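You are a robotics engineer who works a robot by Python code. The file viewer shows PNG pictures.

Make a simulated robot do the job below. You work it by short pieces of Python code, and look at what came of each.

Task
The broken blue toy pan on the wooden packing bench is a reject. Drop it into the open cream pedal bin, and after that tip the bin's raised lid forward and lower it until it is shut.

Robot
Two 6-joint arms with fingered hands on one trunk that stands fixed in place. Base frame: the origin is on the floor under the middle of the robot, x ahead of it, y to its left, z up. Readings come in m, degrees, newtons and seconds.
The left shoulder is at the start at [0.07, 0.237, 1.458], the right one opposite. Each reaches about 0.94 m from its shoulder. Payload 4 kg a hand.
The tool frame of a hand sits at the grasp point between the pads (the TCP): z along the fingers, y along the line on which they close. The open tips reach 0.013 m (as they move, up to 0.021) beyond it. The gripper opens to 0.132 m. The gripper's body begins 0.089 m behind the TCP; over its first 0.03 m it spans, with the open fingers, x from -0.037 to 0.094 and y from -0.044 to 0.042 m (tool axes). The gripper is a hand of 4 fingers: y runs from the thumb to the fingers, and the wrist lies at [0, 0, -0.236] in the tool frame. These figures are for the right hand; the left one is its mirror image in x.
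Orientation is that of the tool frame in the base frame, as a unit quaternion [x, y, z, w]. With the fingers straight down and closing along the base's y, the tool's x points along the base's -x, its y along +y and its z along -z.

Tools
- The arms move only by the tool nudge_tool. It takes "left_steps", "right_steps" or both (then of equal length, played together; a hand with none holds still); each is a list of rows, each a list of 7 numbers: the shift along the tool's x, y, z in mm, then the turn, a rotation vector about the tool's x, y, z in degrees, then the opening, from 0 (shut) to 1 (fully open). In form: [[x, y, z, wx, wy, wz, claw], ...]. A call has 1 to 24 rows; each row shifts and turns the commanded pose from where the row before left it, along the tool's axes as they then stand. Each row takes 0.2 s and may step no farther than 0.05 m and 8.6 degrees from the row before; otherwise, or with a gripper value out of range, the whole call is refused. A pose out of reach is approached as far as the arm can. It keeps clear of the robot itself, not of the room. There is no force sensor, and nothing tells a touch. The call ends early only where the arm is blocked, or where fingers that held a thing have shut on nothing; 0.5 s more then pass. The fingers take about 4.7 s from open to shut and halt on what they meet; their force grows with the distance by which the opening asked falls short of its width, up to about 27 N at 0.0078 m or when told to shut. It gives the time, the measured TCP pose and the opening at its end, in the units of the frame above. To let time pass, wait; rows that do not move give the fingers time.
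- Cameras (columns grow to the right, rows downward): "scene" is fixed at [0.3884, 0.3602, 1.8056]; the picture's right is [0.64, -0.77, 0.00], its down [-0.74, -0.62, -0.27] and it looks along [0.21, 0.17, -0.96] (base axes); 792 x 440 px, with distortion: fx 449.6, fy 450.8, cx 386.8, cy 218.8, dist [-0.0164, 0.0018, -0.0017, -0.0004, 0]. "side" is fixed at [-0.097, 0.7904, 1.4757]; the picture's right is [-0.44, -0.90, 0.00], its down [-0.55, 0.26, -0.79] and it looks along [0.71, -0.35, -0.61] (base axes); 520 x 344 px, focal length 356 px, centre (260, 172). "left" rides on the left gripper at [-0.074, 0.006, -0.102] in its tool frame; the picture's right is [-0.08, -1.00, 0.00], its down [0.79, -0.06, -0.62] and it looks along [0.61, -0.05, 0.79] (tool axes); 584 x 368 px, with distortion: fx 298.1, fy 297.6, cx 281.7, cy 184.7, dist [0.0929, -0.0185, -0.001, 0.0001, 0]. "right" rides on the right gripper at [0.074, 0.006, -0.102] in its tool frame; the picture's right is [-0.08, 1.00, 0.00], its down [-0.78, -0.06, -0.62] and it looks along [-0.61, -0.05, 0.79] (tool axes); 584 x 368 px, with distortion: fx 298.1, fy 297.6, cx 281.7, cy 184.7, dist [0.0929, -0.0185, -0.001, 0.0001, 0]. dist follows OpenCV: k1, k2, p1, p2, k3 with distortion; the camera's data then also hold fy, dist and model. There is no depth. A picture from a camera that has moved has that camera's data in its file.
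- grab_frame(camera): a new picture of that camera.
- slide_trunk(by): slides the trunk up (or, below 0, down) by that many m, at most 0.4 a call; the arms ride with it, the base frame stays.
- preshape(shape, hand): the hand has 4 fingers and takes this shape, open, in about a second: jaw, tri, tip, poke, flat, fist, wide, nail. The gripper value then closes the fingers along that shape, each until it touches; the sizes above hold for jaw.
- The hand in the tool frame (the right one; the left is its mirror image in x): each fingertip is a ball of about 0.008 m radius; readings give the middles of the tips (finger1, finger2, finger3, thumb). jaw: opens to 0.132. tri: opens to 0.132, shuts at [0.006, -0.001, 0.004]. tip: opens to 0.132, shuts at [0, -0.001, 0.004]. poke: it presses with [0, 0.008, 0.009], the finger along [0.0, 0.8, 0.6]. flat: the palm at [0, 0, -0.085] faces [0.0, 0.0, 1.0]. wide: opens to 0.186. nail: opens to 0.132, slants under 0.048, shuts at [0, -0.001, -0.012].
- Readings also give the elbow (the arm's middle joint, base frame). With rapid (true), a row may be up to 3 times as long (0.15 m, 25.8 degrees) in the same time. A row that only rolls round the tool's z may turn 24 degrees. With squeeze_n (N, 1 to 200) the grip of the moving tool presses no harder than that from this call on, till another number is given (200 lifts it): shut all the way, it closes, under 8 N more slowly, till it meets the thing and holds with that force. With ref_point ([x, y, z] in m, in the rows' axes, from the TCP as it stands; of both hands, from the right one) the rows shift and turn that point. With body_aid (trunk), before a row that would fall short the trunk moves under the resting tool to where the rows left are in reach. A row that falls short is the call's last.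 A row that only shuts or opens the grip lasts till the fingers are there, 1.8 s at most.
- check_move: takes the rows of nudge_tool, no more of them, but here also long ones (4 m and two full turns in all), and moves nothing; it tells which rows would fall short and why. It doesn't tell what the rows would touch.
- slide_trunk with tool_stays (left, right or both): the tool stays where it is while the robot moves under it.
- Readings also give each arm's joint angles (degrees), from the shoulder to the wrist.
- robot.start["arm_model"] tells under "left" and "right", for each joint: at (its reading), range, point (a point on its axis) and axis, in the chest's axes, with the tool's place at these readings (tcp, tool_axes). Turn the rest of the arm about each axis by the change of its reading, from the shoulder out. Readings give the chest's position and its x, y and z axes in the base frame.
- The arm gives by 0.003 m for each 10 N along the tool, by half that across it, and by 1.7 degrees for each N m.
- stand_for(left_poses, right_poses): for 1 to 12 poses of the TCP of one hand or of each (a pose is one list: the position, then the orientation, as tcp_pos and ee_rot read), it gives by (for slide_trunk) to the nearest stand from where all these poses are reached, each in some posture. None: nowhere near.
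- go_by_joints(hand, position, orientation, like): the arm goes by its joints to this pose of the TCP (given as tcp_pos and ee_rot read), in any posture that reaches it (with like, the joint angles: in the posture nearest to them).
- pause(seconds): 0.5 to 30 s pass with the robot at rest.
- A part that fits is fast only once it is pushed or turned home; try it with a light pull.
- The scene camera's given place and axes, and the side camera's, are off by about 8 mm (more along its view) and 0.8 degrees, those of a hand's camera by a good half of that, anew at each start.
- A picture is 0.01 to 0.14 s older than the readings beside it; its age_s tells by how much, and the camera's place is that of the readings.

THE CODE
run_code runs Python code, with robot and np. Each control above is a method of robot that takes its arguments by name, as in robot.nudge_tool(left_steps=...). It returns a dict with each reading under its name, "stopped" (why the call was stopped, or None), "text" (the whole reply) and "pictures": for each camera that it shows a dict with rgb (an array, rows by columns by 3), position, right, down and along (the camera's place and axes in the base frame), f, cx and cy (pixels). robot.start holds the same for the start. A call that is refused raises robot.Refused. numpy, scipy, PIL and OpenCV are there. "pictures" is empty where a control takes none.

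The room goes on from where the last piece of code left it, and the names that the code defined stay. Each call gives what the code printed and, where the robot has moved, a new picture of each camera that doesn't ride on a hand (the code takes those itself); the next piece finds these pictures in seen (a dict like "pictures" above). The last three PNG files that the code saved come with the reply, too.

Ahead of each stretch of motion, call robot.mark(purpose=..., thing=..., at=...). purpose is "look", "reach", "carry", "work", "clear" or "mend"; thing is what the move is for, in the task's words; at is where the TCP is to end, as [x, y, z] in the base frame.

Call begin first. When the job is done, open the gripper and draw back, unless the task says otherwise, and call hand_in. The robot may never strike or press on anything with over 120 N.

Request:
begin()

```text
The code runs in /workdir/runs/start0.
time: 0.0
left_tcp_pos: [0.3058, 0.4265, 0.9768]
left_ee_rot: [-0.001, 1.0, -0.001, 0.0]
left_gripper_width: 0.1318
left_shape: jaw
left_fingertips: [[-0.0224, 0.0739, 0.0051], [0.0005, 0.0739, 0.0055], [0.023, 0.0742, 0.0048], [0.0002, -0.0757, 0.0037]]
left_joint angles: [-36.4, 73.5, 0.0, 123.0, 56.3, -68.1, 124.3]
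left_elbow: [0.0336, 0.5817, 1.3578]
right_tcp_pos: [0.6995, -0.2363, 1.1096]
right_ee_rot: [-0.001, 1.0, 0.0, 0.001]
right_gripper_width: 0.1318
right_shape: jaw
right_fingertips: [[0.0226, 0.0738, 0.0048], [0.0004, 0.0738, 0.0051], [-0.0235, 0.0745, 0.005], [0.0004, -0.0748, 0.0038]]
right_joint angles: [51.0, 0.0, 0.0, 59.8, -0.1, -110.8, -90.1]
right_elbow: [0.3707, -0.236, 1.2578]
trunk travel left (down, up): [-0.94, 0.0]
chest position: [0.0008, -0.0005, 1.4569]
chest axes: [[1.0, 0.0001, -0.0003], [-0.0001, 1.0, -0.0001], [0.0003, 0.0001, 1.0]]
at 0 s; pictures: scene, side
```

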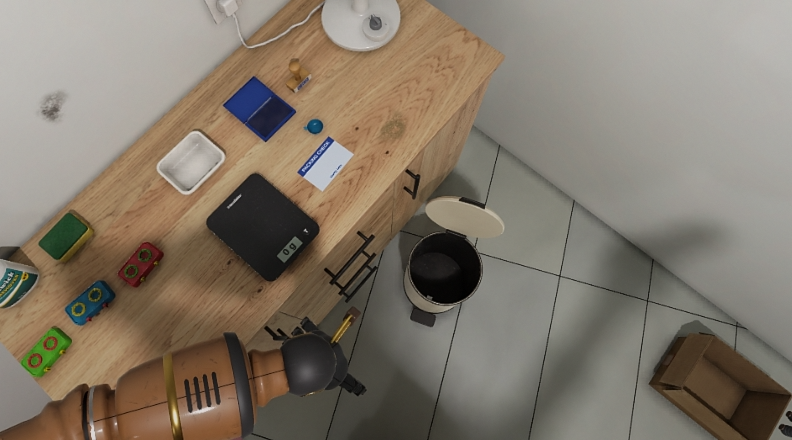

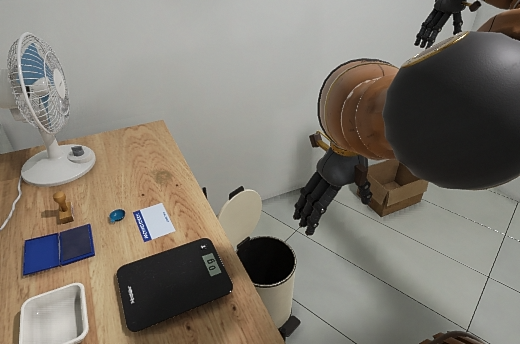

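```python
import cv2
from PIL import Image
print(robot.start.keys())
for k,v in robot.start['pictures'].items():
    print(k,{a:b for a,b in v.items() if a!='rgb'})
print(robot.start['arm_model'])
P=robot.start['pictures']
def crop(p,box,s,name):
    im=Image.fromarray(p['rgb']).crop(box); im=im.resize((im.width*s,im.height*s),Image.BICUBIC); im.save(name)
crop(P['scene'],(270,90,370,170),10,'a.png')
crop(P['side'],(80,180,180,260),10,'b.png')
crop(P['scene'],(380,170,540,340),6,'c.png')
```

```text
dict_keys(['stopped', 'text', 'time', 'left_tcp_pos', 'left_ee_rot', 'left_gripper_width', 'left_shape', 'left_fingertips', 'left_joint angles', 'left_elbow', 'right_tcp_pos', 'right_ee_rot', 'right_gripper_width', 'right_shape', 'right_fingertips', 'right_joint angles', 'right_elbow', 'trunk travel left (down, up)', 'chest position', 'chest axes', 'pictures', 'arm_model'])
scene {'position': array([0.3884, 0.3602, 1.8056]), 'right': array([ 0.6425, -0.7663,  0.    ]), 'down': array([-0.7378, -0.6186, -0.2703]), 'along': array([ 0.2071,  0.1737, -0.9628]), 'f': 449.6, 'cx': 386.8, 'cy': 218.8, 'fy': 450.8, 'dist': array([-0.0164,  0.0018, -0.0017, -0.0004,  0.    ]), 'model': 'radial', 'age_s': 0.048}
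right {'position': array([ 0.6255, -0.2304,  1.2131]), 'right': array([ 0.077,  0.997, -0.001]), 'down': array([ 0.7852, -0.06  ,  0.6163]), 'along': array([ 0.6144, -0.0483, -0.7875]), 'f': 298.1, 'cx': 281.7, 'cy': 184.7, 'fy': 297.6, 'dist': array([ 0.0929, -0.0185, -0.001 ,  0.0001,  0.    ]), 'model': 'radial', 'age_s': 0.039}
left {'position': array([0.3808, 0.4317, 1.0766]), 'right': array([ 0.078 , -0.997 ,  0.0011]), 'down': array([-0.785 , -0.0608,  0.6165]), 'along': array([-0.6145, -0.0489, -0.7873]), 'f': 298.1, 'cx': 281.7, 'cy': 184.7, 'fy': 297.6, 'dist': array([ 0.0929, -0.0185, -0.001 ,  0.0001,  0.    ]), 'model': 'radial', 'age_s': 0.028}
side {'position': array([-0.097 ,  0.7904,  1.4757]), 'right': array([-0.436 , -0.8999,  0.    ]), 'down': array([-0.5466,  0.2648, -0.7944]), 'along': array([ 0.7149, -0.3464, -0.6074]), 'f': 356.2, 'cx': 260.0, 'cy': 172.0, 'age_s': 0.027}
{'left': {'at': [-36.42, 73.47, 0.0, 123.03, 56.29, -68.11, 124.25], 'range': [[-66.0, 170.0], [-23.0, 147.0], [0.0, 0.0], [2.0, 144.0], [-164.0, 164.0], [-115.0, 115.0], [-172.0, 172.0]], 'point': [[0.0696, 0.1636, 0.0003], [0.0696, 0.2366, 0.0003], [0.0514, 0.3396, -0.0243], [0.0342, 0.5802, -0.1003], [0.1273, 0.5482, -0.1572], [0.3054, 0.4268, -0.2438], [0.3054, 0.4268, -0.2988]], 'axis': [[0.0, -1.0, -0.0001], [0.8048, 0.0001, -0.5935], [0.0, 0.0, 0.0], [-0.569, -0.2845, -0.7716], [-0.7668, 0.5226, 0.3728], [-0.5629, -0.8265, 0.0006], [0.0003, 0.0005, 1.0]], 'slides': [False, False, False, False, False, False, False], 'tcp': [0.3053, 0.4267, -0.4801], 'tool_axes': [[-1.0, 0.0001, 0.0003], [0.0001, 1.0, -0.0005], [-0.0003, -0.0005, -1.0]]}, 'right': {'at': [50.98, -0.02, 0.0, 59.78, -0.05, -110.76, -90.07], 'range': [[-66.0, 170.0], [-23.0, 147.0], [0.0, 0.0], [2.0, 144.0], [-164.0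, 164.0], [-115.0, 115.0], [-172.0, 172.0]], 'point': [[0.0696, -0.1639, 0.0003], [0.0696, -0.2369, 0.0002], [0.1531, -0.2368, -0.0674], [0.3678, -0.2367, -0.201], [0.4811, -0.2367, -0.1915], [0.6982, -0.2367, -0.1091], [0.6983, -0.2367, -0.1641]], 'axis': [[0.0, -1.0, -0.0001], [-0.6294, 0.0001, -0.7771], [0.0, 0.0, 0.0], [0.0002, -1.0, -0.0003], [0.935, 0.0001, 0.3547], [-0.0001, -1.0, 0.0006], [0.0003, -0.0006, -1.0]], 'slides': [False, False, False, False, False, False, False], 'tcp': [0.6983, -0.2368, -0.3454], 'tool_axes': [[-1.0, -0.0011, -0.0003], [-0.0011, 1.0, -0.0006], [0.0003, -0.0006, -1.0]]}}
at 0 s; pictures: a.png, b.png, c.png
```

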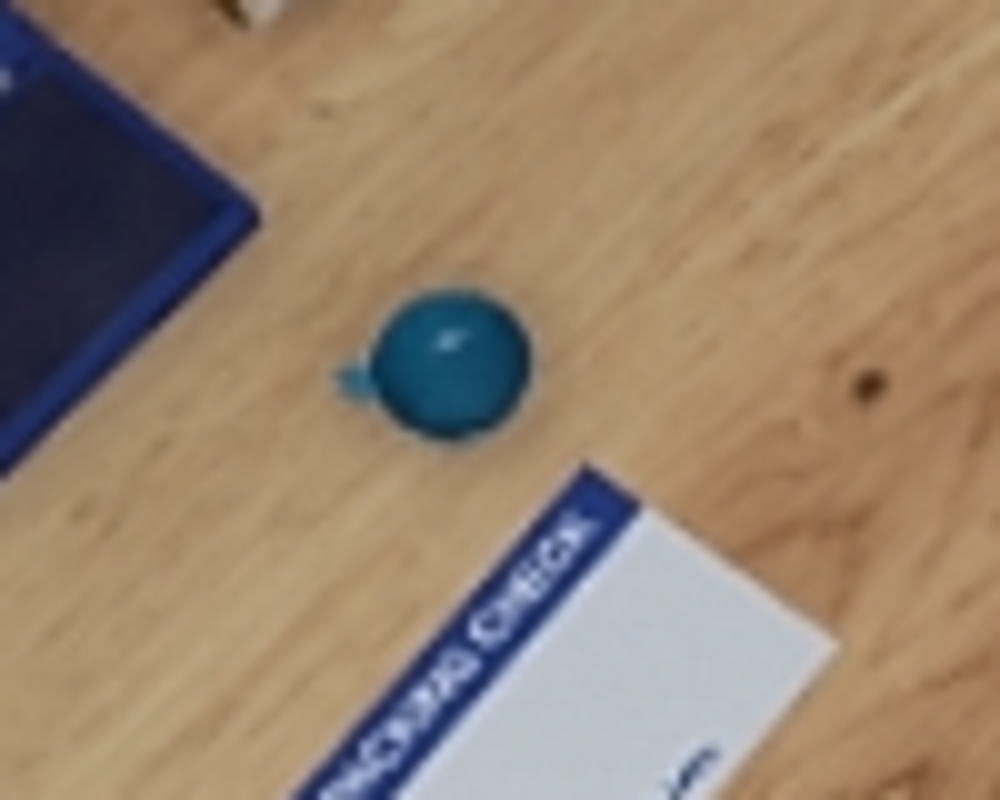

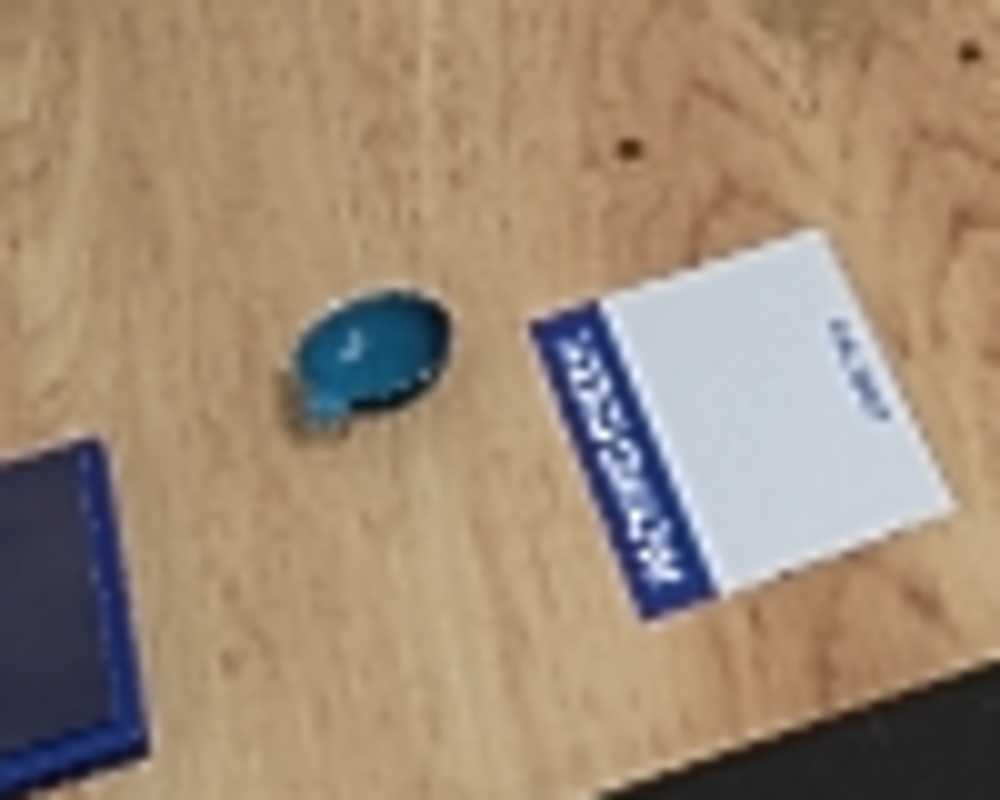

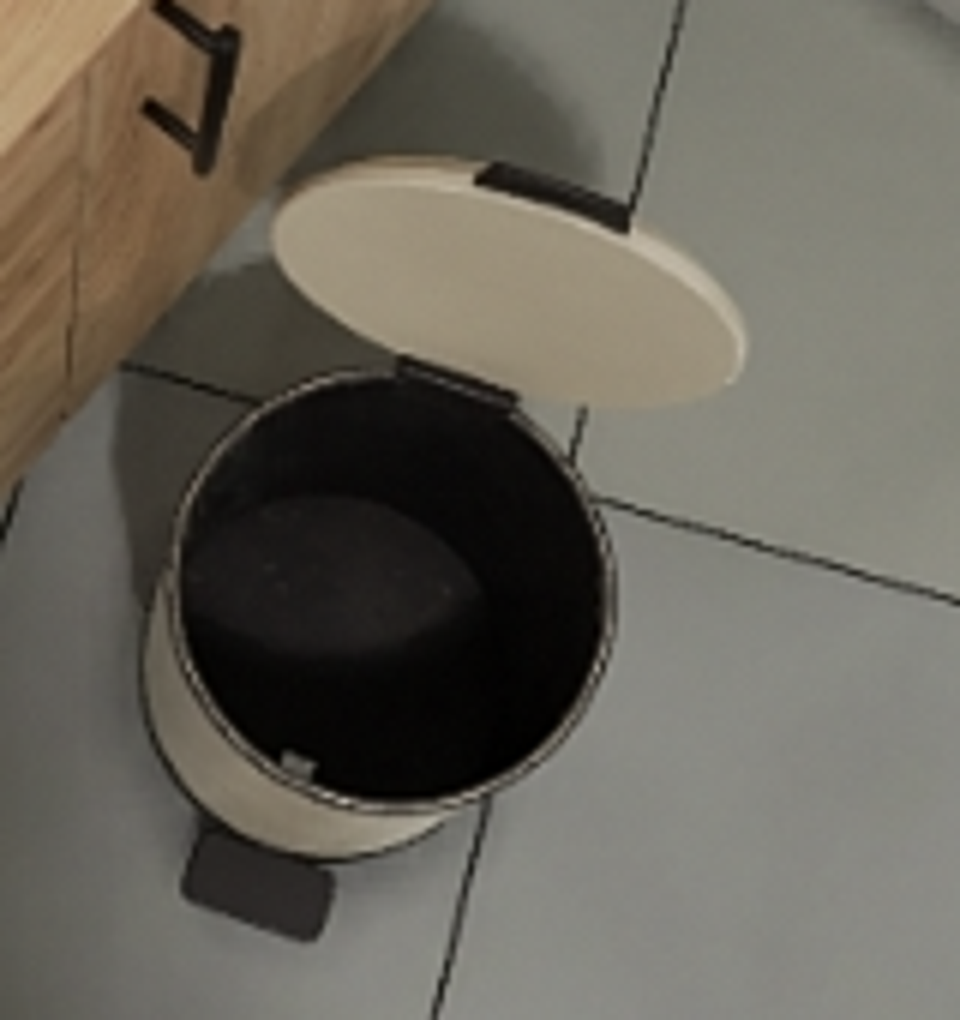

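```python
crop(P['left'],(0,0,584,368),2,'a.png')
crop(P['right'],(0,0,584,368),2,'b.png')
crop(P['side'],(190,170,330,344),6,'c.png')
```

```text
at 0 s; pictures: a.png, b.png, c.png
```

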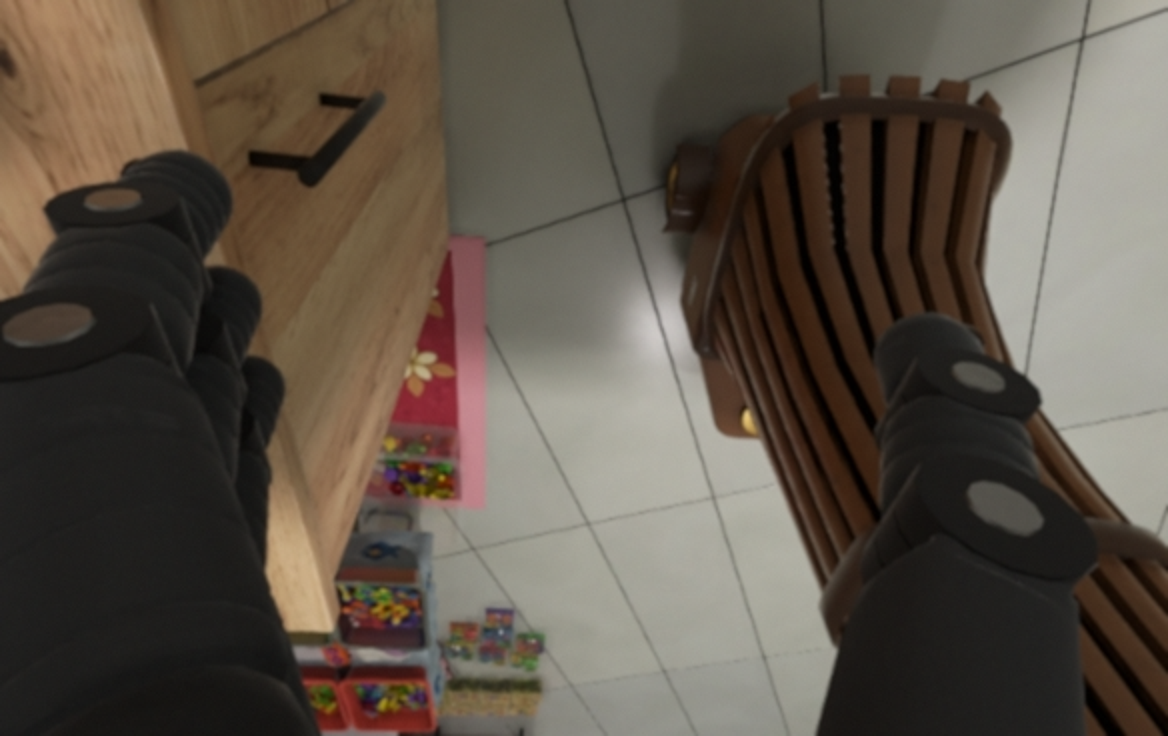

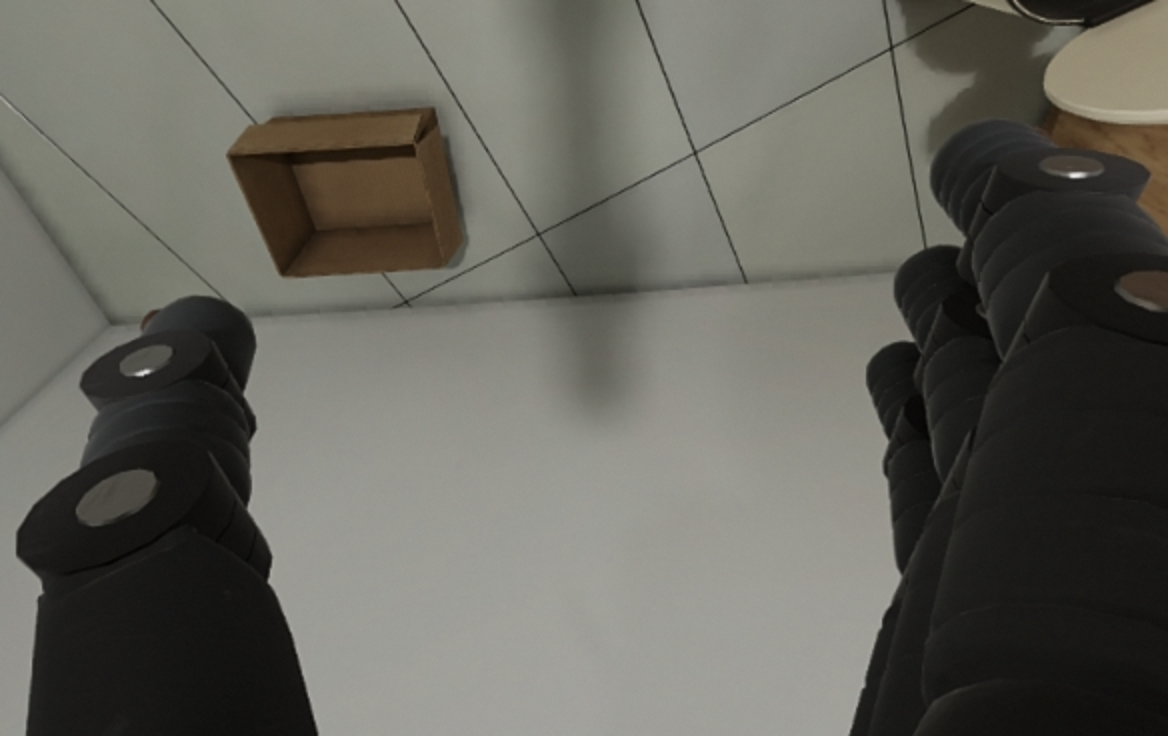

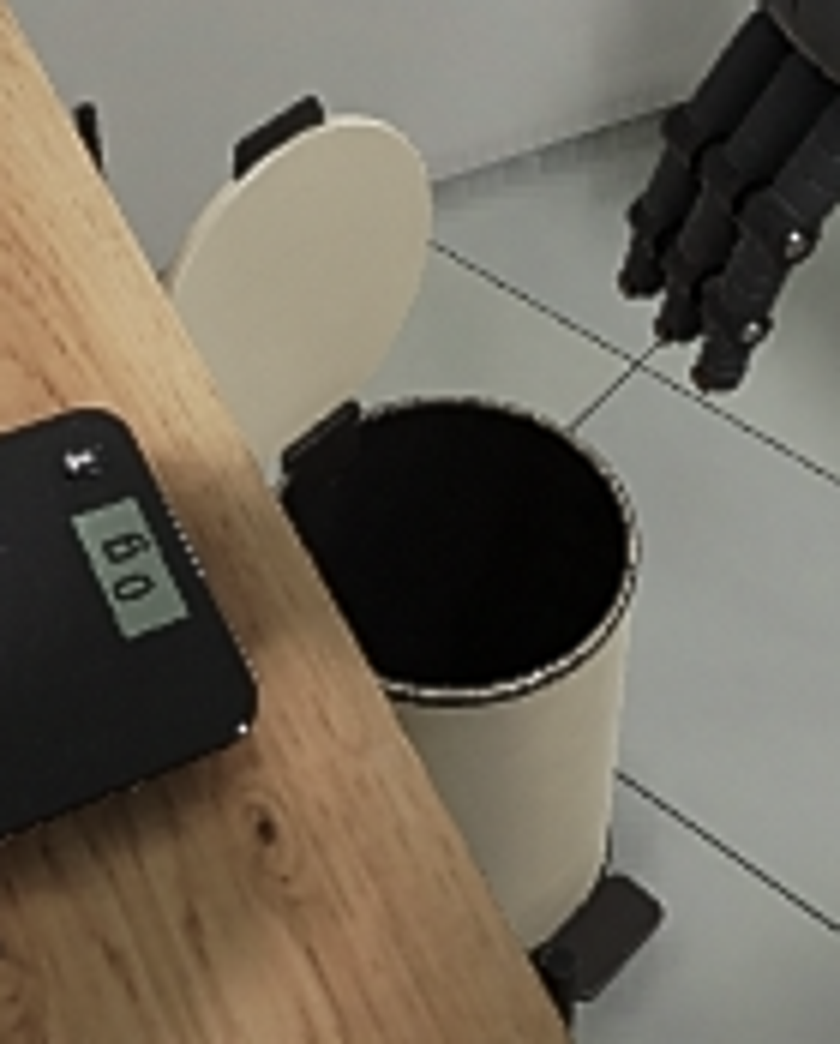

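```python
from scipy.spatial.transform import Rotation as R
def ray(p,uv):
    K=np.array([[p['f'],0,p['cx']],[0,p.get('fy',p['f']),p['cy']],[0,0,1]])
    d=np.array(p.get('dist',np.zeros(5)),float)
    x,y=cv2.undistortPoints(np.array([[uv]],float),K,d)[0,0]
    v=x*np.array(p['right'])+y*np.array(p['down'])+np.array(p['along'])
    return np.array(p['position']),v/np.linalg.norm(v)
def proj(p,X):
    X=np.atleast_2d(np.array(X,float))-np.array(p['position'])
    C=X@np.array([p['right'],p['down'],p['along']]).T
    K=np.array([[p['f'],0,p['cx']],[0,p.get('fy',p['f']),p['cy']],[0,0,1]])
    d=np.array(p.get('dist',np.zeros(5)),float)
    return cv2.projectPoints(C,np.zeros(3),np.zeros(3),K,d)[0][:,0]
def tri(*obs):
    A=np.zeros((3,3));b=np.zeros(3);rs=[]
    for p,uv in obs:
        o,v=ray(p,uv);M=np.eye(3)-np.outer(v,v);A+=M;b+=M@o;rs.append((o,M))
    X=np.linalg.solve(A,b)
    return X.round(4),[round(float(np.linalg.norm(M@(X-o))),4) for o,M in rs]
def onz(p,uv,z):
    o,v=ray(p,uv);return (o+v*(z-o[2])/v[2]).round(4)
S,D=P['scene'],P['side']
cs=lambda u,v:(380+u/6,170+v/6)
cd=lambda u,v:(190+u/6,170+v/6)
pairs={'pan':((315.1,126.4),(117.3,214.8)),'card1':((328.6,136.3),(132.8,212.3)),'card2':((354,154.5),(162,202.7)),'knot':((356.9,128.5),(142.9,194.9)),
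'pad':((296.2,111.5),(90.3,223.8)),
'benchcorner':((505,56),(163,120)),
'tabL':(cs(492,163),cd(236,145)),'tabR':(cs(633,208),cd(316,95)),
'hingeL':(cs(400,358),cd(285,452)),'hingeR':(cs(519,397),cd(357,402)),
'pedalR':(cs(320,942),cd(665,912)),
'tile':(cs(570,490),cd(637,362))}
for k,(a,b) in pairs.items(): print(k,tri((S,a),(D,b)))
crop(S,(0,0,792,440),2,'a.png');crop(D,(0,0,520,344),3,'b.png')
```

```text
pan (array([0.6707, 0.8281, 0.8156]), [0.0066, 0.0066])
card1 (array([0.6755, 0.7898, 0.8046]), [0.0065, 0.0065])
card2 (array([0.6791, 0.7102, 0.805 ]), [0.0063, 0.0063])
knot (array([0.736 , 0.7509, 0.8042]), [0.0068, 0.0068])
pad (array([0.6725, 0.895 , 0.81  ]), [0.0075, 0.0075])
benchcorner (array([1.1379, 0.5938, 0.8058]), [0.0085, 0.0085])
tabL (array([0.8272, 0.459 , 0.6259]), [0.0066, 0.0066])
tabR (array([0.8522, 0.3958, 0.6239]), [0.0062, 0.0062])
hingeL (array([0.7985, 0.4494, 0.3737]), [0.0067, 0.0067])
hingeR (array([0.8249, 0.3855, 0.3661]), [0.006, 0.006])
pedalR (array([0.5576, 0.2723, 0.0473]), [0.0072, 0.0072])
tile (array([0.7227, 0.295 , 0.4916]), [0.0523, 0.0523])
at 0 s; pictures: a.png, b.png
```

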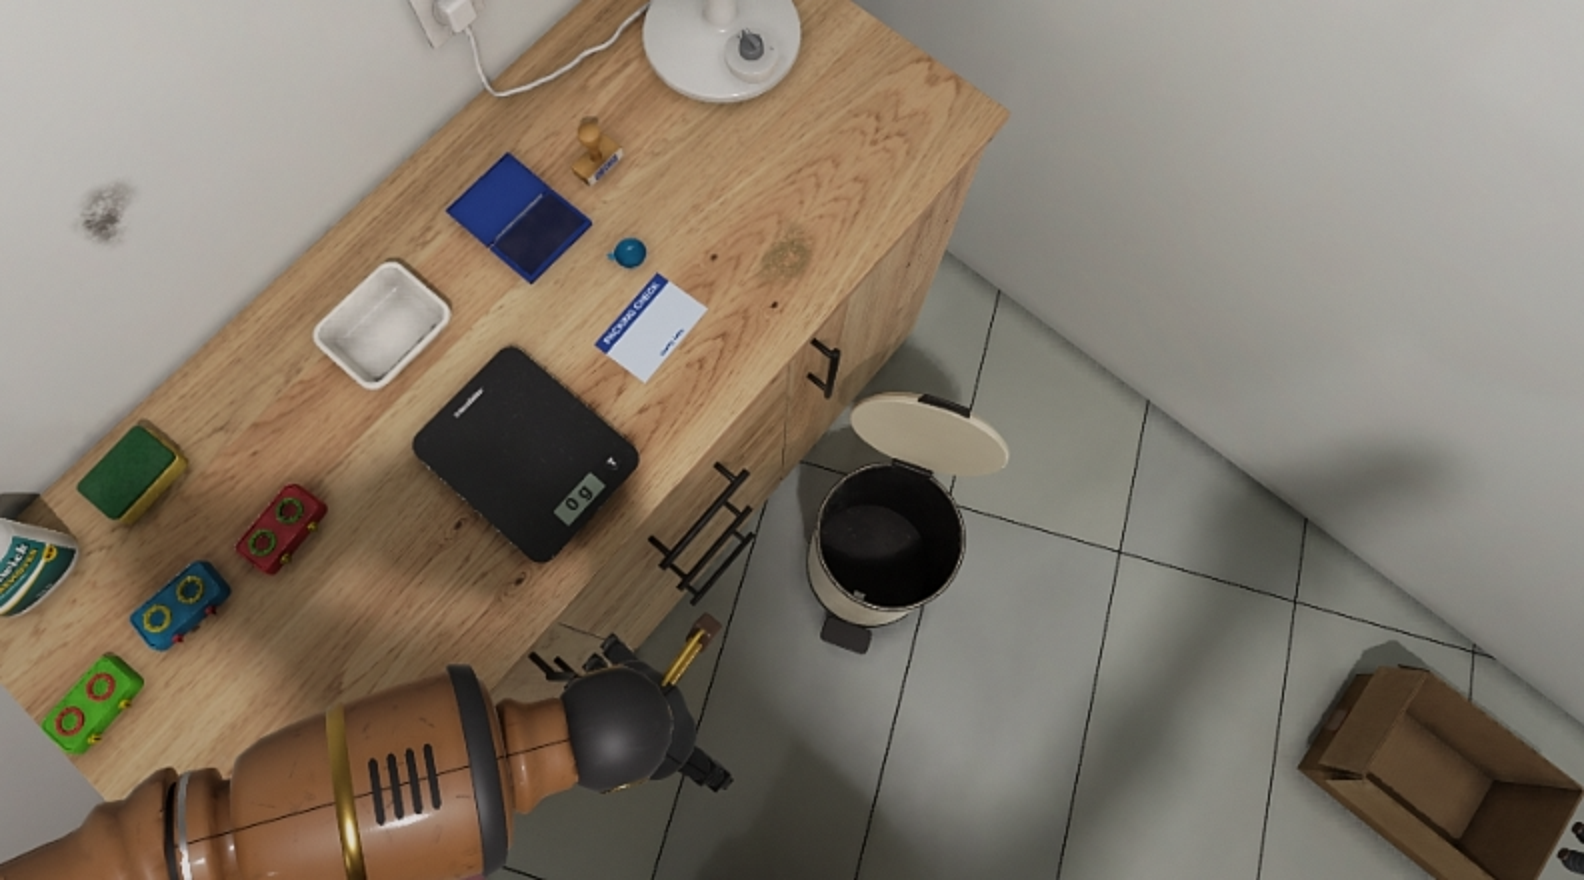

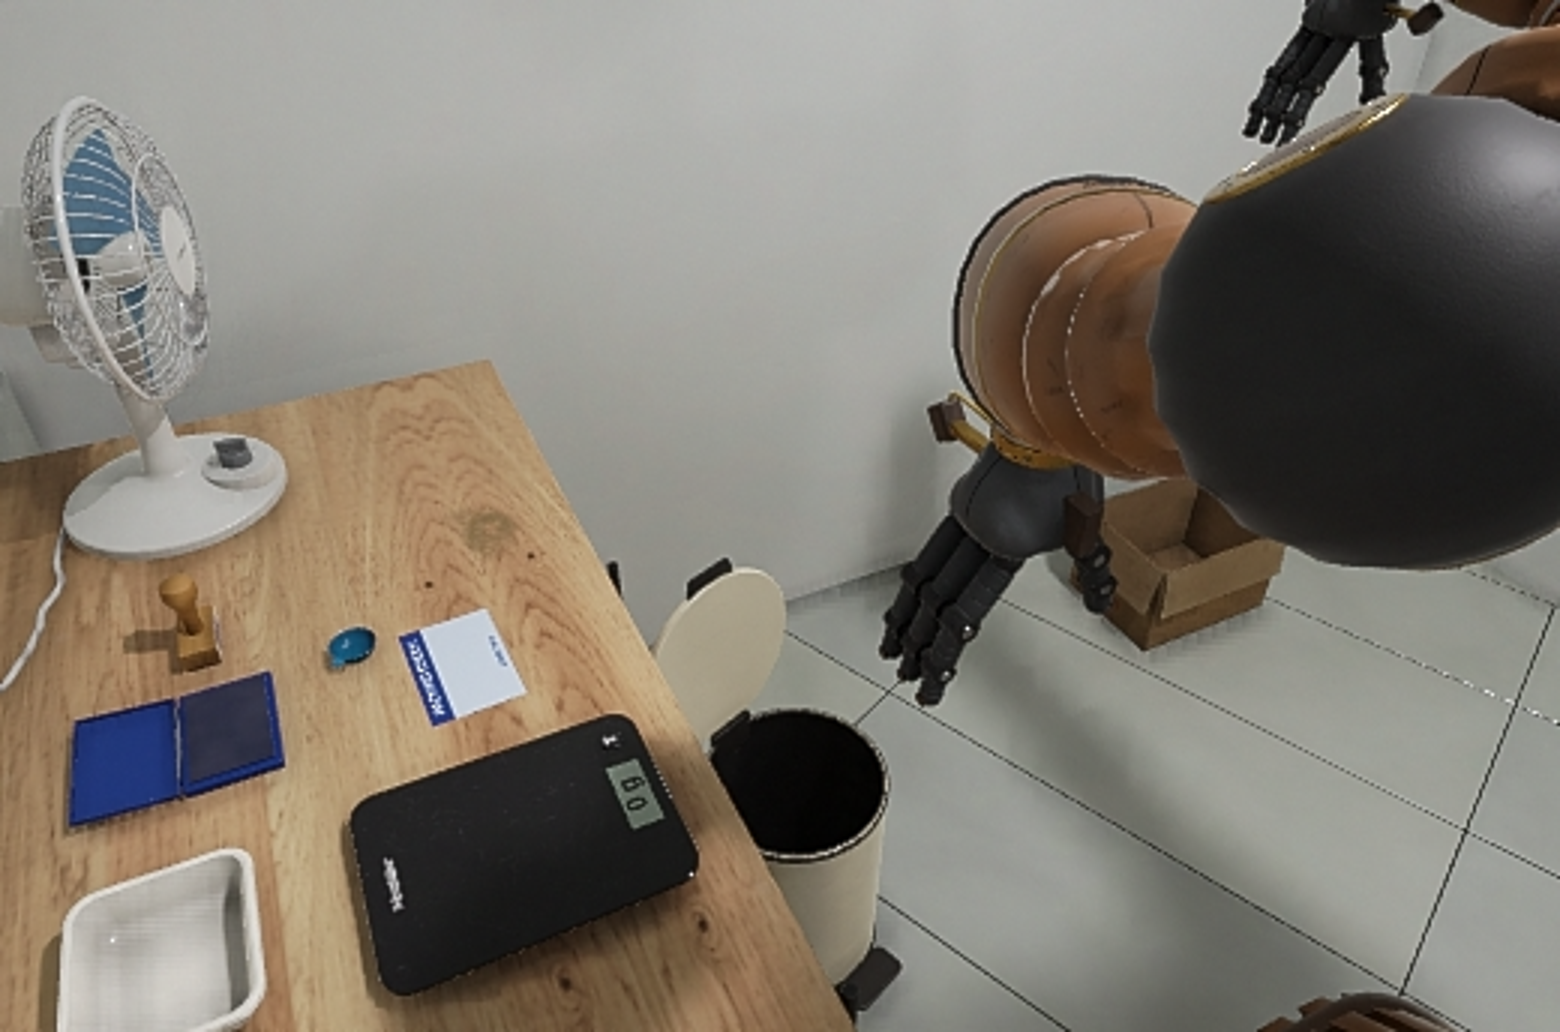

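```python
from PIL import ImageDraw
st=robot.start
def tips(r,h):
    return np.array(r[h+'_tcp_pos'])+R.from_quat(r[h+'_ee_rot']).apply(np.array(r[h+'_fingertips']))
def show(p,box,s,name,pts=None,gamma=1.0,lines=None):
    a=(255*(p['rgb']/255.)**gamma).astype(np.uint8)
    im=Image.fromarray(a).crop(box); im=im.resize((im.width*s,im.height*s),Image.BICUBIC)
    d=ImageDraw.Draw(im)
    if pts is not None:
        for u,v in proj(p,pts):
            x,y=(u-box[0])*s,(v-box[1])*s
            d.ellipse([x-2,y-2,x+2,y+2],fill=(255,0,0))
    if lines is not None:
        for L in lines:
            q=(proj(p,L)-np.array(box[:2]))*s
            d.line([tuple(x) for x in q],fill=(0,255,0))
    im.save(name)
T=np.vstack([tips(st,'left'),tips(st,'right')])
show(S,(270,290,390,410),8,'a.png',T,0.6)
show(D,(280,130,400,250),8,'b.png',T,0.6)
show(D,(400,0,500,70),10,'c.png',T,0.6)
print(T)
```

```text
[[ 0.32805217  0.5004343   0.97155217]
 [ 0.30515221  0.5003877   0.97115221]
 [ 0.28265166  0.5006441   0.97185166]
 [ 0.30575141  0.3507925   0.97325141]
 [ 0.67676209 -0.16254534  1.10475466]
 [ 0.6989626  -0.16250094  1.10449906]
 [ 0.72286091 -0.16175314  1.10464686]
 [ 0.6992572  -0.31110064  1.10579936]]
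at 0 s; pictures: a.png, b.png, c.png
```

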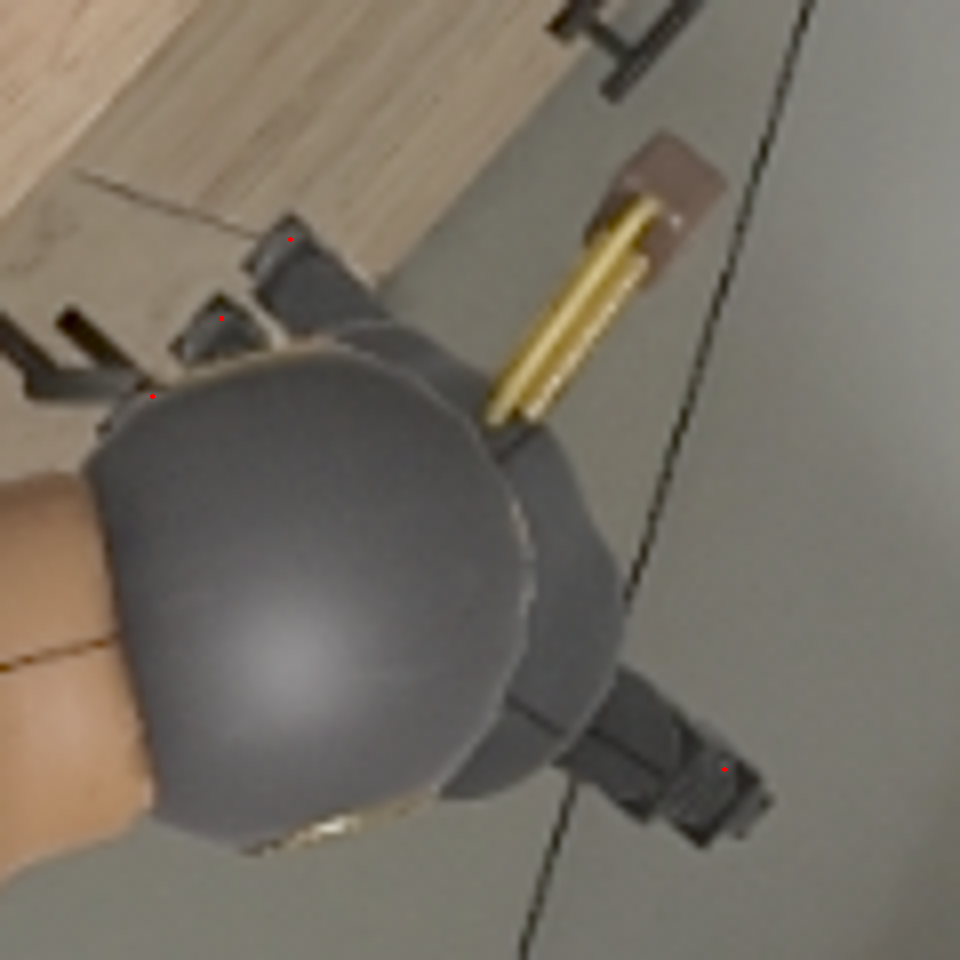

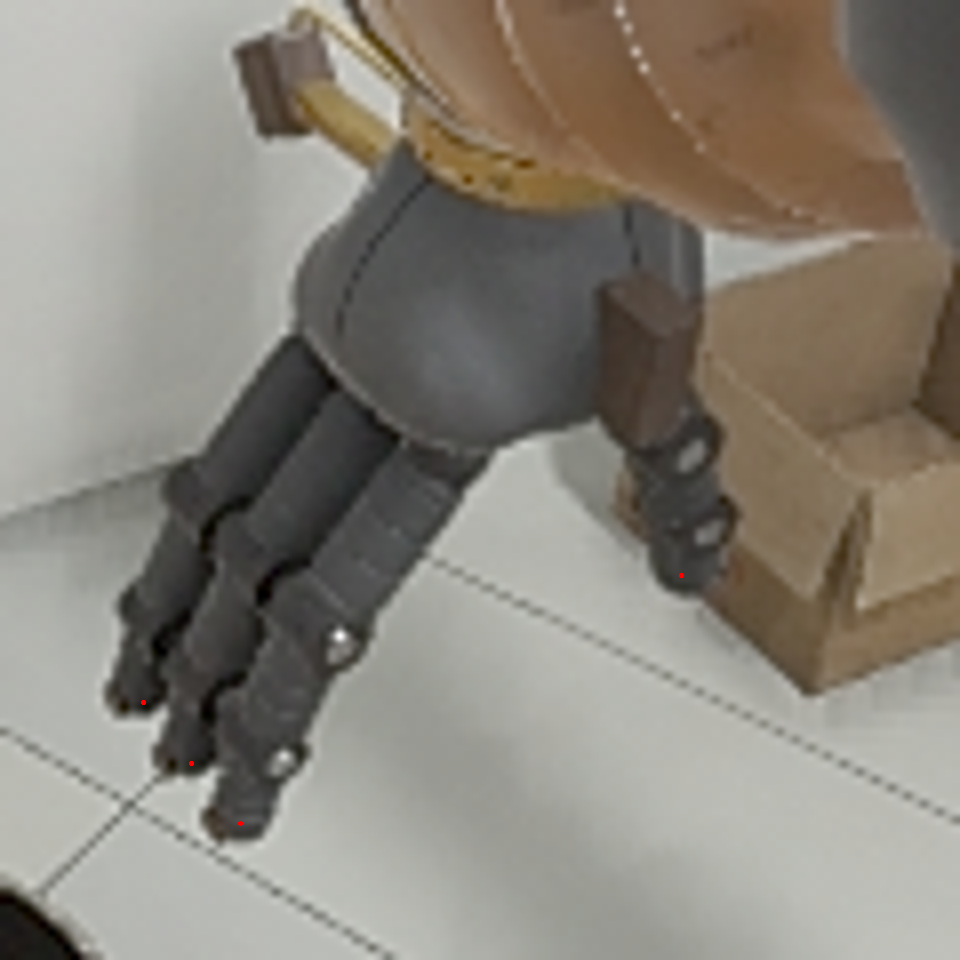

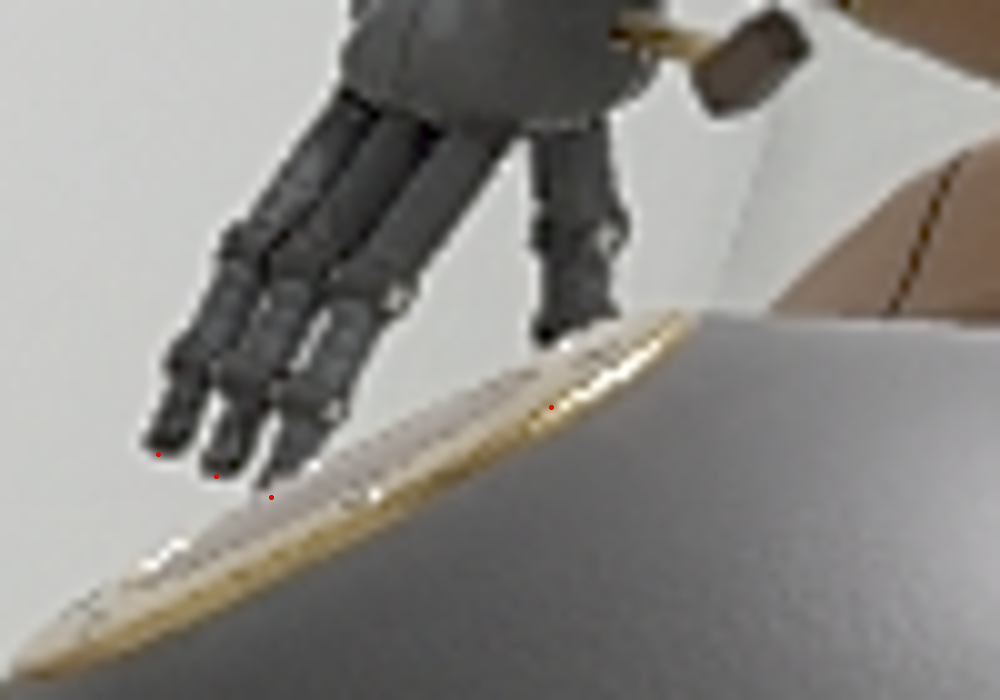

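```python
for n,p,L in [('S',S,[(560,276),(647.5,301),(475.5,252)]),('D',D,[(296.2,230.3),(488.7,277)]),('R',P['right'],[(445.5,24),(347.5,76),(269.5,117)]),('L',P['left'],[(312,100),(541,20)])]:
    for uv in L: print(n,uv,onz(p,uv,0))
def orient(az,tilt,sign=1):
    # tool z leans outward along azimuth az by tilt from straight down; tool y horizontal
    a=np.radians(az);t=np.radians(tilt)
    z=np.array([np.cos(a)*np.sin(t),np.sin(a)*np.sin(t),-np.cos(t)])
    y=sign*np.array([-np.sin(a),np.cos(a),0]);x=np.cross(y,z)
    return R.from_matrix(np.array([x,y,z]).T)
pan=np.array([0.671,0.828,0.815])
for tilt in (20,30,35,40,45,50,60):
  for sg in (1,-1):
    q=orient(45,tilt,sg).as_quat()
    try:
        r=robot.stand_for(left_poses=[list(pan)+list(q)])
        print(tilt,sg,r['text'][:300])
    except Exception as e: print(tilt,e)
```

```text
S (560, 276) [ 1.0426 -0.0046  0.    ]
S (647.5, 301) [ 1.1844 -0.3314  0.    ]
S (475.5, 252) [0.902  0.3173 0.    ]
D (296.2, 230.3) [1.0659e+00 9.0000e-04 0.0000e+00]
D (488.7, 277) [ 0.3832 -0.6933  0.    ]
R (445.5, 24) [0.8997 0.325  0.    ]
R (347.5, 76) [ 1.0452 -0.0023  0.    ]
R (269.5, 117) [ 1.193 -0.329  0.   ]
L (312, 100) [-0.0507  0.2836  0.    ]
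L (541, 20) [ 0.2381 -0.3745  0.    ]
20 1 by: None
20 -1 by: None
30 1 by: None
30 -1 by: None
35 1 by: None
35 -1 by: None
40 1 by: None
40 -1 by: None
45 1 by: None
45 -1 by: None
50 1 by: -0.5
50 -1 by: -0.5
60 1 by: -0.5
60 -1 by: -0.5
at 0 s; pictures: scene, side
```

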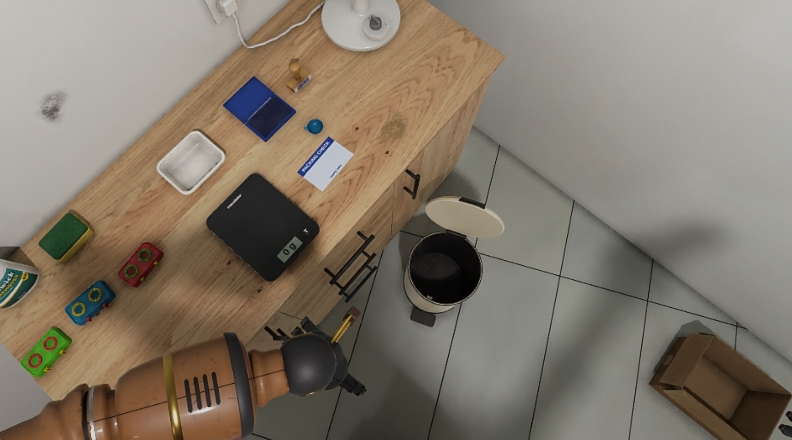

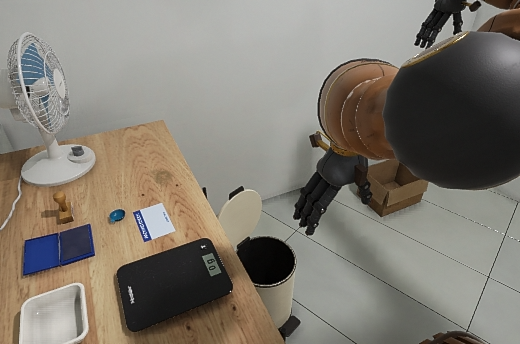

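```python
from scipy.optimize import least_squares
def adj(p,d):
    q=dict(p);Rr=R.from_rotvec(d[3:6])
    q['position']=np.array(p['position'])+d[:3]
    for k in('right','down','along'): q[k]=Rr.apply(np.array(p[k]))
    return q
# (scene uv, side uv, constraint)
obs=[(pairs['card1'],'t'),(pairs['card2'],'t'),(pairs['knot'],'t'),(((504.7,56),(163.2,120)),'t'),(((387,152.5),(176.9,185.1)),'t'),
(((323,191.5),(175.6,230.9)),'t'),(((297.7,172.7),(144.8,242.2)),'t'),(((260.5,289.5),(234.3,307.7)),'t'),(((229,262.5),(188.5,328)),'t'),
(pairs['tabL'],None),(pairs['tabR'],None),(pairs['hingeL'],None),(pairs['hingeR'],None),(((560,276),(296.2,230.3)),'f'),(pairs['pan'],None)]
known=[('D',T[0],(280+137/8,130+692/8)),('D',T[1],(280+186/8,130+751/8)),('D',T[2],(280+237/8,130+814/8)),('D',T[3],(280+686/8,130+568/8)),
('D',T[6],(416.7,43.6)),('D',T[5],(422.5,45.8)),('S',T[0],(270+284/8,290+252/8)),('S',T[1],(270+214/8,290+331/8)),('S',T[3],(270+720/8,290+785/8)),
('S',np.array([0.8997,0.325,0]),None),('S',np.array([1.0452,-0.0023,0]),(560,276)),('S',np.array([1.193,-0.329,0]),(647.5,301))]
known=[k for k in known if k[2] is not None]
X0=np.array([tri((S,o[0][0]),(D,o[0][1]))[0] for o in obs])
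def res(x):
    s=adj(S,x[:6]);d=adj(D,x[6:12]);zt=x[12];X=x[13:].reshape(-1,3);r=[]
    r+=list(x[0:3]/0.006)+list(x[3:6]/np.radians(.5))+list(x[6:9]/0.006)+list(x[9:12]/np.radians(.5))
    for (uv,c),Xi in zip(obs,X):
        r+=list((proj(s,Xi)[0]-uv[0])/0.6)+list((proj(d,Xi)[0]-uv[1])/0.6)
        if c=='t': r.append((Xi[2]-zt)/0.0005)
        if c=='f': r.append(Xi[2]/0.0005)
    for c,Xi,uv in known:
        r+=list((proj(s if c=='S' else d,Xi)[0]-uv)/(2.0 if c=='S' else 0.8))
    return np.array(r)
sol=least_squares(res,np.r_[np.zeros(12),0.8,X0.ravel()],x_scale=0.01)
x=sol.x;dS,dD=x[:6].copy(),x[6:12].copy()
print(sol.cost,dS.round(4),dD.round(4),x[12]);print(x[13:].reshape(-1,3).round(4))
cov=np.linalg.inv(sol.jac.T@sol.jac);print(np.sqrt(np.diag(cov))[[12,-3,-2,-1]])
S2,D2=adj(S,dS),adj(D,dD)
zt=x[12]
for n,uv,z in [('edge',(504.7,56),zt),('edge',(300,290),zt),('corner',(51,399),zt),('scale',(255,172),zt+.025),('scale',(320,228),zt+.025),('scale',(271,283),zt+.025),('scale',(205,222),zt+.025),('stamp',(302,83),zt+.02),('pad',(296,111.5),zt+.01),('pad',(265,141),zt+.01),('fan',(361,18),zt+.02)]:
    print(n,onz(S2,uv,z))
print(tri((S2,(306,231.5)),(D2,(203.5,247))),tri((S2,(294.5,64)),(D2,(59,195))))
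```

```text
4.539820408948471 [ 0.0019  0.0012  0.0039  0.0006 -0.0024  0.0055] [ 0.005  -0.0016 -0.006  -0.003   0.0052 -0.0002] 0.7988266352275268
[[6.7740e-01 7.9120e-01 7.9880e-01]
 [6.8160e-01 7.1150e-01 7.9880e-01]
 [7.3820e-01 7.5220e-01 7.9880e-01]
 [1.1436e+00 5.9550e-01 7.9880e-01]
 [7.3780e-01 6.5370e-01 7.9890e-01]
 [5.6250e-01 7.0520e-01 7.9880e-01]
 [5.5830e-01 7.8360e-01 7.9880e-01]
 [3.0060e-01 6.5440e-01 7.9880e-01]
 [2.9840e-01 7.5210e-01 7.9890e-01]
 [8.3310e-01 4.5910e-01 6.1580e-01]
 [8.5910e-01 3.9540e-01 6.1300e-01]
 [8.0400e-01 4.4890e-01 3.6260e-01]
 [8.3120e-01 3.8470e-01 3.5410e-01]
 [1.0537e+00 1.0000e-04 0.0000e+00]
 [6.7220e-01 8.2930e-01 8.1070e-01]]
[0.00290698 0.00346364 0.00244377 0.00409082]
edge [1.1439 0.5954 0.7988]
edge [0.3575 0.5868 0.7988]
corner [-0.1537  0.8312  0.7988]
scale [0.4904 0.8506 0.8238]
scale [0.4895 0.6424 0.8238]
scale [0.3282 0.6402 0.8238]
scale [0.33   0.8517 0.8238]
stamp [0.7364 0.9318 0.8188]
pad [0.6718 0.8938 0.8088]
pad [0.565  0.8965 0.8088]
fan [0.9776 0.9466 0.8188]
(array([0.4635, 0.6627, 0.8196]), [0.0004, 0.0004]) (array([0.7439, 0.95  , 0.8693]), [0.0019, 0.0019])
at 0 s; pictures: none, as the robot has not moved
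```

```python
AM=st['arm_model']['left']
at=np.array(AM['at']);rng=np.array(AM['range']);pt=np.array(AM['point']);ax=np.array(AM['axis'])
idx=[0,1,3,4,5,6]
def fk(q,cz):
    Rm=np.eye(3);t=np.zeros(3);pts=[]
    for i in range(7):
        pts.append(Rm@pt[i]+t)
        if i==2: continue
        Ri=R.from_rotvec(ax[i]/np.linalg.norm(ax[i])*np.radians(q[i]-at[i])).as_matrix()
        t=t+Rm@(pt[i]-Ri@pt[i]);Rm=Rm@Ri
    c=np.array([0.0005,-0.0003,cz])
    return Rm@np.array(AM['tcp'])+t+c,R.from_matrix(Rm@np.array(AM['tool_axes']).T),np.array(pts)+c
def ik(p,Rt,cz,q0):
    def f(x):
        q=np.zeros(7);q[idx]=x
        a,b,_=fk(q,cz)
        return np.r_[(a-p)*1000,(b*Rt.inv()).as_rotvec()*250]
    s=least_squares(f,np.clip(np.array(q0,float)[idx],rng[idx,0]+.01,rng[idx,1]-.01),bounds=(rng[idx,0],rng[idx,1]))
    q=np.zeros(7);q[idx]=s.x
    return q,np.linalg.norm(s.fun)
np.set_printoptions(suppress=True,precision=4,linewidth=160)
pan=np.array([0.672,0.829,0.812])
for sg in (1,-1):
 for cz in (1.0,1.05,1.1,1.15,1.2):
  for tilt in (35,40,45,50,55,60):
    q,e=ik(pan,orient(45,tilt,sg),cz,[60,40,0,40,20,-50,90*sg])
    if e<3: print(sg,cz,tilt,q.round(0),round(e,1),fk(q,cz)[2][3],fk(q,cz)[2][5])
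```

```text
1 1.0 40 [ 69.  46.   0.  29.  12. -64.  95.] 0.0 [0.3122 0.4955 0.9399] [0.5646 0.7216 0.993 ]
1 1.0 45 [ 59.  48.   0.  41.  17. -63.  99.] 0.0 [0.2915 0.5031 0.9041] [0.5539 0.7109 0.9791]
1 1.0 50 [ 52.  50.   0.  48.  19. -60. 104.] 0.0 [0.2717 0.5095 0.8813] [0.544  0.701  0.9639]
1 1.0 55 [ 46.  51.   0.  53.  19. -55. 108.] 0.0 [0.2534 0.5147 0.865 ] [0.5352 0.6921 0.9476]
1 1.0 60 [ 40.  52.   0.  57.  18. -50. 113.] 0.0 [0.237  0.5188 0.8527] [0.5273 0.6843 0.9302]
1 1.05 40 [ 65.  46.   0.  27.  14. -59.  96.] 0.0 [0.3095 0.4933 0.9722] [0.5646 0.7216 0.993 ]
1 1.05 45 [ 55.  47.   0.  39.  18. -57. 100.] 0.0 [0.2867 0.5    0.9364] [0.5539 0.7109 0.9791]
1 1.05 50 [ 48.  49.   0.  46.  19. -54. 105.] 0.0 [0.2667 0.5053 0.9145] [0.544  0.701  0.9639]
1 1.05 55 [ 42.  50.   0.  51.  19. -50. 110.] 0.0 [0.2491 0.5092 0.8989] [0.5352 0.6921 0.9476]
1 1.05 60 [ 37.  50.   0.  54.  16. -45. 115.] 0.0 [0.234  0.5118 0.887 ] [0.5273 0.6843 0.9302]
1 1.1 40 [ 65.  44.   0.  18.  14. -50.  94.] 0.0 [0.3157 0.4874 1.0225] [0.5646 0.7216 0.993 ]
1 1.1 45 [ 53.  46.   0.  33.  18. -51. 100.] 0.0 [0.2883 0.4938 0.9757] [0.5539 0.7109 0.9791]
1 1.1 50 [ 46.  47.   0.  41.  19. -48. 105.] 0.0 [0.2678 0.4979 0.9523] [0.544  0.701  0.9639]
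1 1.1 55 [ 40.  48.   0.  46.  18. -43. 110.] 0.0 [0.2508 0.5006 0.9362] [0.5352 0.6921 0.9476]
1 1.1 60 [ 36.  48.   0.  49.  14. -38. 116.] 0.0 [0.2369 0.5018 0.9239] [0.5273 0.6843 0.9302]
1 1.15 45 [ 56.  44.   0.  22.  18. -42.  98.] 0.0 [0.3016 0.4841 1.0301] [0.5539 0.7109 0.9791]
1 1.15 50 [ 47.  45.   0.  33.  18. -40. 104.] 0.0 [0.2777 0.4875 0.9979] [0.544  0.701  0.9639]
1 1.15 55 [ 41.  45.   0.  38.  16. -36. 110.] 0.0 [0.2605 0.4891 0.9792] [0.5352 0.6921 0.9476]
1 1.15 60 [ 37.  45.   0.  41.  12. -31. 116.] 0.0 [0.2475 0.4891 0.9657] [0.5273 0.6843 0.9302]
1 1.2 50 [ 57.  41.   0.  10.  17. -25.  96.] 1.7 [0.312  0.4736 1.0794] [0.5427 0.6997 0.9641]
1 1.2 55 [ 47.  42.   0.  23.  15. -25. 105.] 0.0 [0.2862 0.4747 1.0394] [0.5352 0.6921 0.9476]
1 1.2 60 [ 42.  42.   0.  28.  10. -21. 114.] 0.0 [0.272  0.4739 1.0208] [0.5273 0.6843 0.9302]
-1 1.0 40 [ 69.  46.   0.  30.  12. -64. -85.] 0.0 [0.3121 0.4955 0.9397] [0.5646 0.7215 0.993 ]
-1 1.0 45 [ 59.  48.   0.  41.  17. -63. -81.] 0.0 [0.2914 0.5031 0.9039] [0.5539 0.7108 0.9791]
-1 1.0 50 [ 52.  50.   0.  48.  19. -60. -76.] 0.0 [0.2716 0.5095 0.8812] [0.544  0.7009 0.9639]
-1 1.0 55 [ 46.  51.   0.  53.  19. -55. -72.] 0.0 [0.2533 0.5147 0.8649] [0.5351 0.6921 0.9475]
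-1 1.0 60 [ 40.  52.   0.  57.  18. -50. -67.] 0.0 [0.237  0.5188 0.8526] [0.5273 0.6842 0.9301]
-1 1.05 40 [ 65.  46.   0.  27.  14. -59. -84.] 0.0 [0.3094 0.4933 0.972 ] [0.5646 0.7215 0.993 ]
-1 1.05 45 [ 55.  47.   0.  39.  18. -57. -80.] 0.0 [0.2866 0.5    0.9363] [0.5539 0.7108 0.9791]
-1 1.05 50 [ 48.  49.   0.  46.  19. -54. -75.] 0.0 [0.2666 0.5053 0.9144] [0.544  0.7009 0.9639]
-1 1.05 55 [ 42.  50.   0.  51.  19. -50. -70.] 0.0 [0.249  0.5092 0.8989] [0.5351 0.6921 0.9475]
-1 1.05 60 [ 37.  50.   0.  54.  16. -45. -65.] 0.0 [0.2339 0.5118 0.8869] [0.5273 0.6842 0.9301]
-1 1.1 40 [ 65.  44.   0.  18.  14. -50. -86.] 0.0 [0.3156 0.4874 1.0221] [0.5646 0.7215 0.993 ]
-1 1.1 45 [ 53.  46.   0.  33.  18. -51. -80.] 0.0 [0.2882 0.4938 0.9755] [0.5539 0.7108 0.9791]
-1 1.1 50 [ 46.  47.   0.  41.  19. -48. -75.] 0.0 [0.2678 0.4979 0.9522] [0.544  0.7009 0.9639]
-1 1.1 55 [ 40.  48.   0.  46.  18. -43. -69.] 0.0 [0.2508 0.5006 0.9361] [0.5351 0.6921 0.9475]
-1 1.1 60 [ 36.  48.   0.  49.  14. -38. -64.] 0.0 [0.2369 0.5018 0.9238] [0.5273 0.6842 0.9301]
-1 1.15 45 [ 56.  44.   0.  22.  18. -42. -82.] 0.0 [0.3015 0.4841 1.0299] [0.5539 0.7108 0.9791]
-1 1.15 50 [ 47.  45.   0.  33.  18. -40. -76.] 0.0 [0.2776 0.4875 0.9978] [0.544  0.7009 0.9639]
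-1 1.15 55 [ 41.  45.   0.  38.  16. -36. -70.] 0.0 [0.2604 0.4891 0.9791] [0.5351 0.6921 0.9475]
-1 1.15 60 [ 37.  45.   0.  41.  12. -31. -64.] 0.0 [0.2475 0.4891 0.9657] [0.5273 0.6842 0.9301]
-1 1.2 50 [ 57.  41.   0.  10.  17. -25. -84.] 1.7 [0.312  0.4735 1.0793] [0.5427 0.6997 0.964 ]
-1 1.2 55 [ 47.  42.   0.  23.  15. -25. -75.] 0.0 [0.2861 0.4747 1.0393] [0.5351 0.6921 0.9475]
-1 1.2 60 [ 42.  42.   0.  28.  10. -21. -66.] 0.0 [0.2719 0.4739 1.0208] [0.5273 0.6842 0.9301]
at 0 s; pictures: none, as the robot has not moved
```

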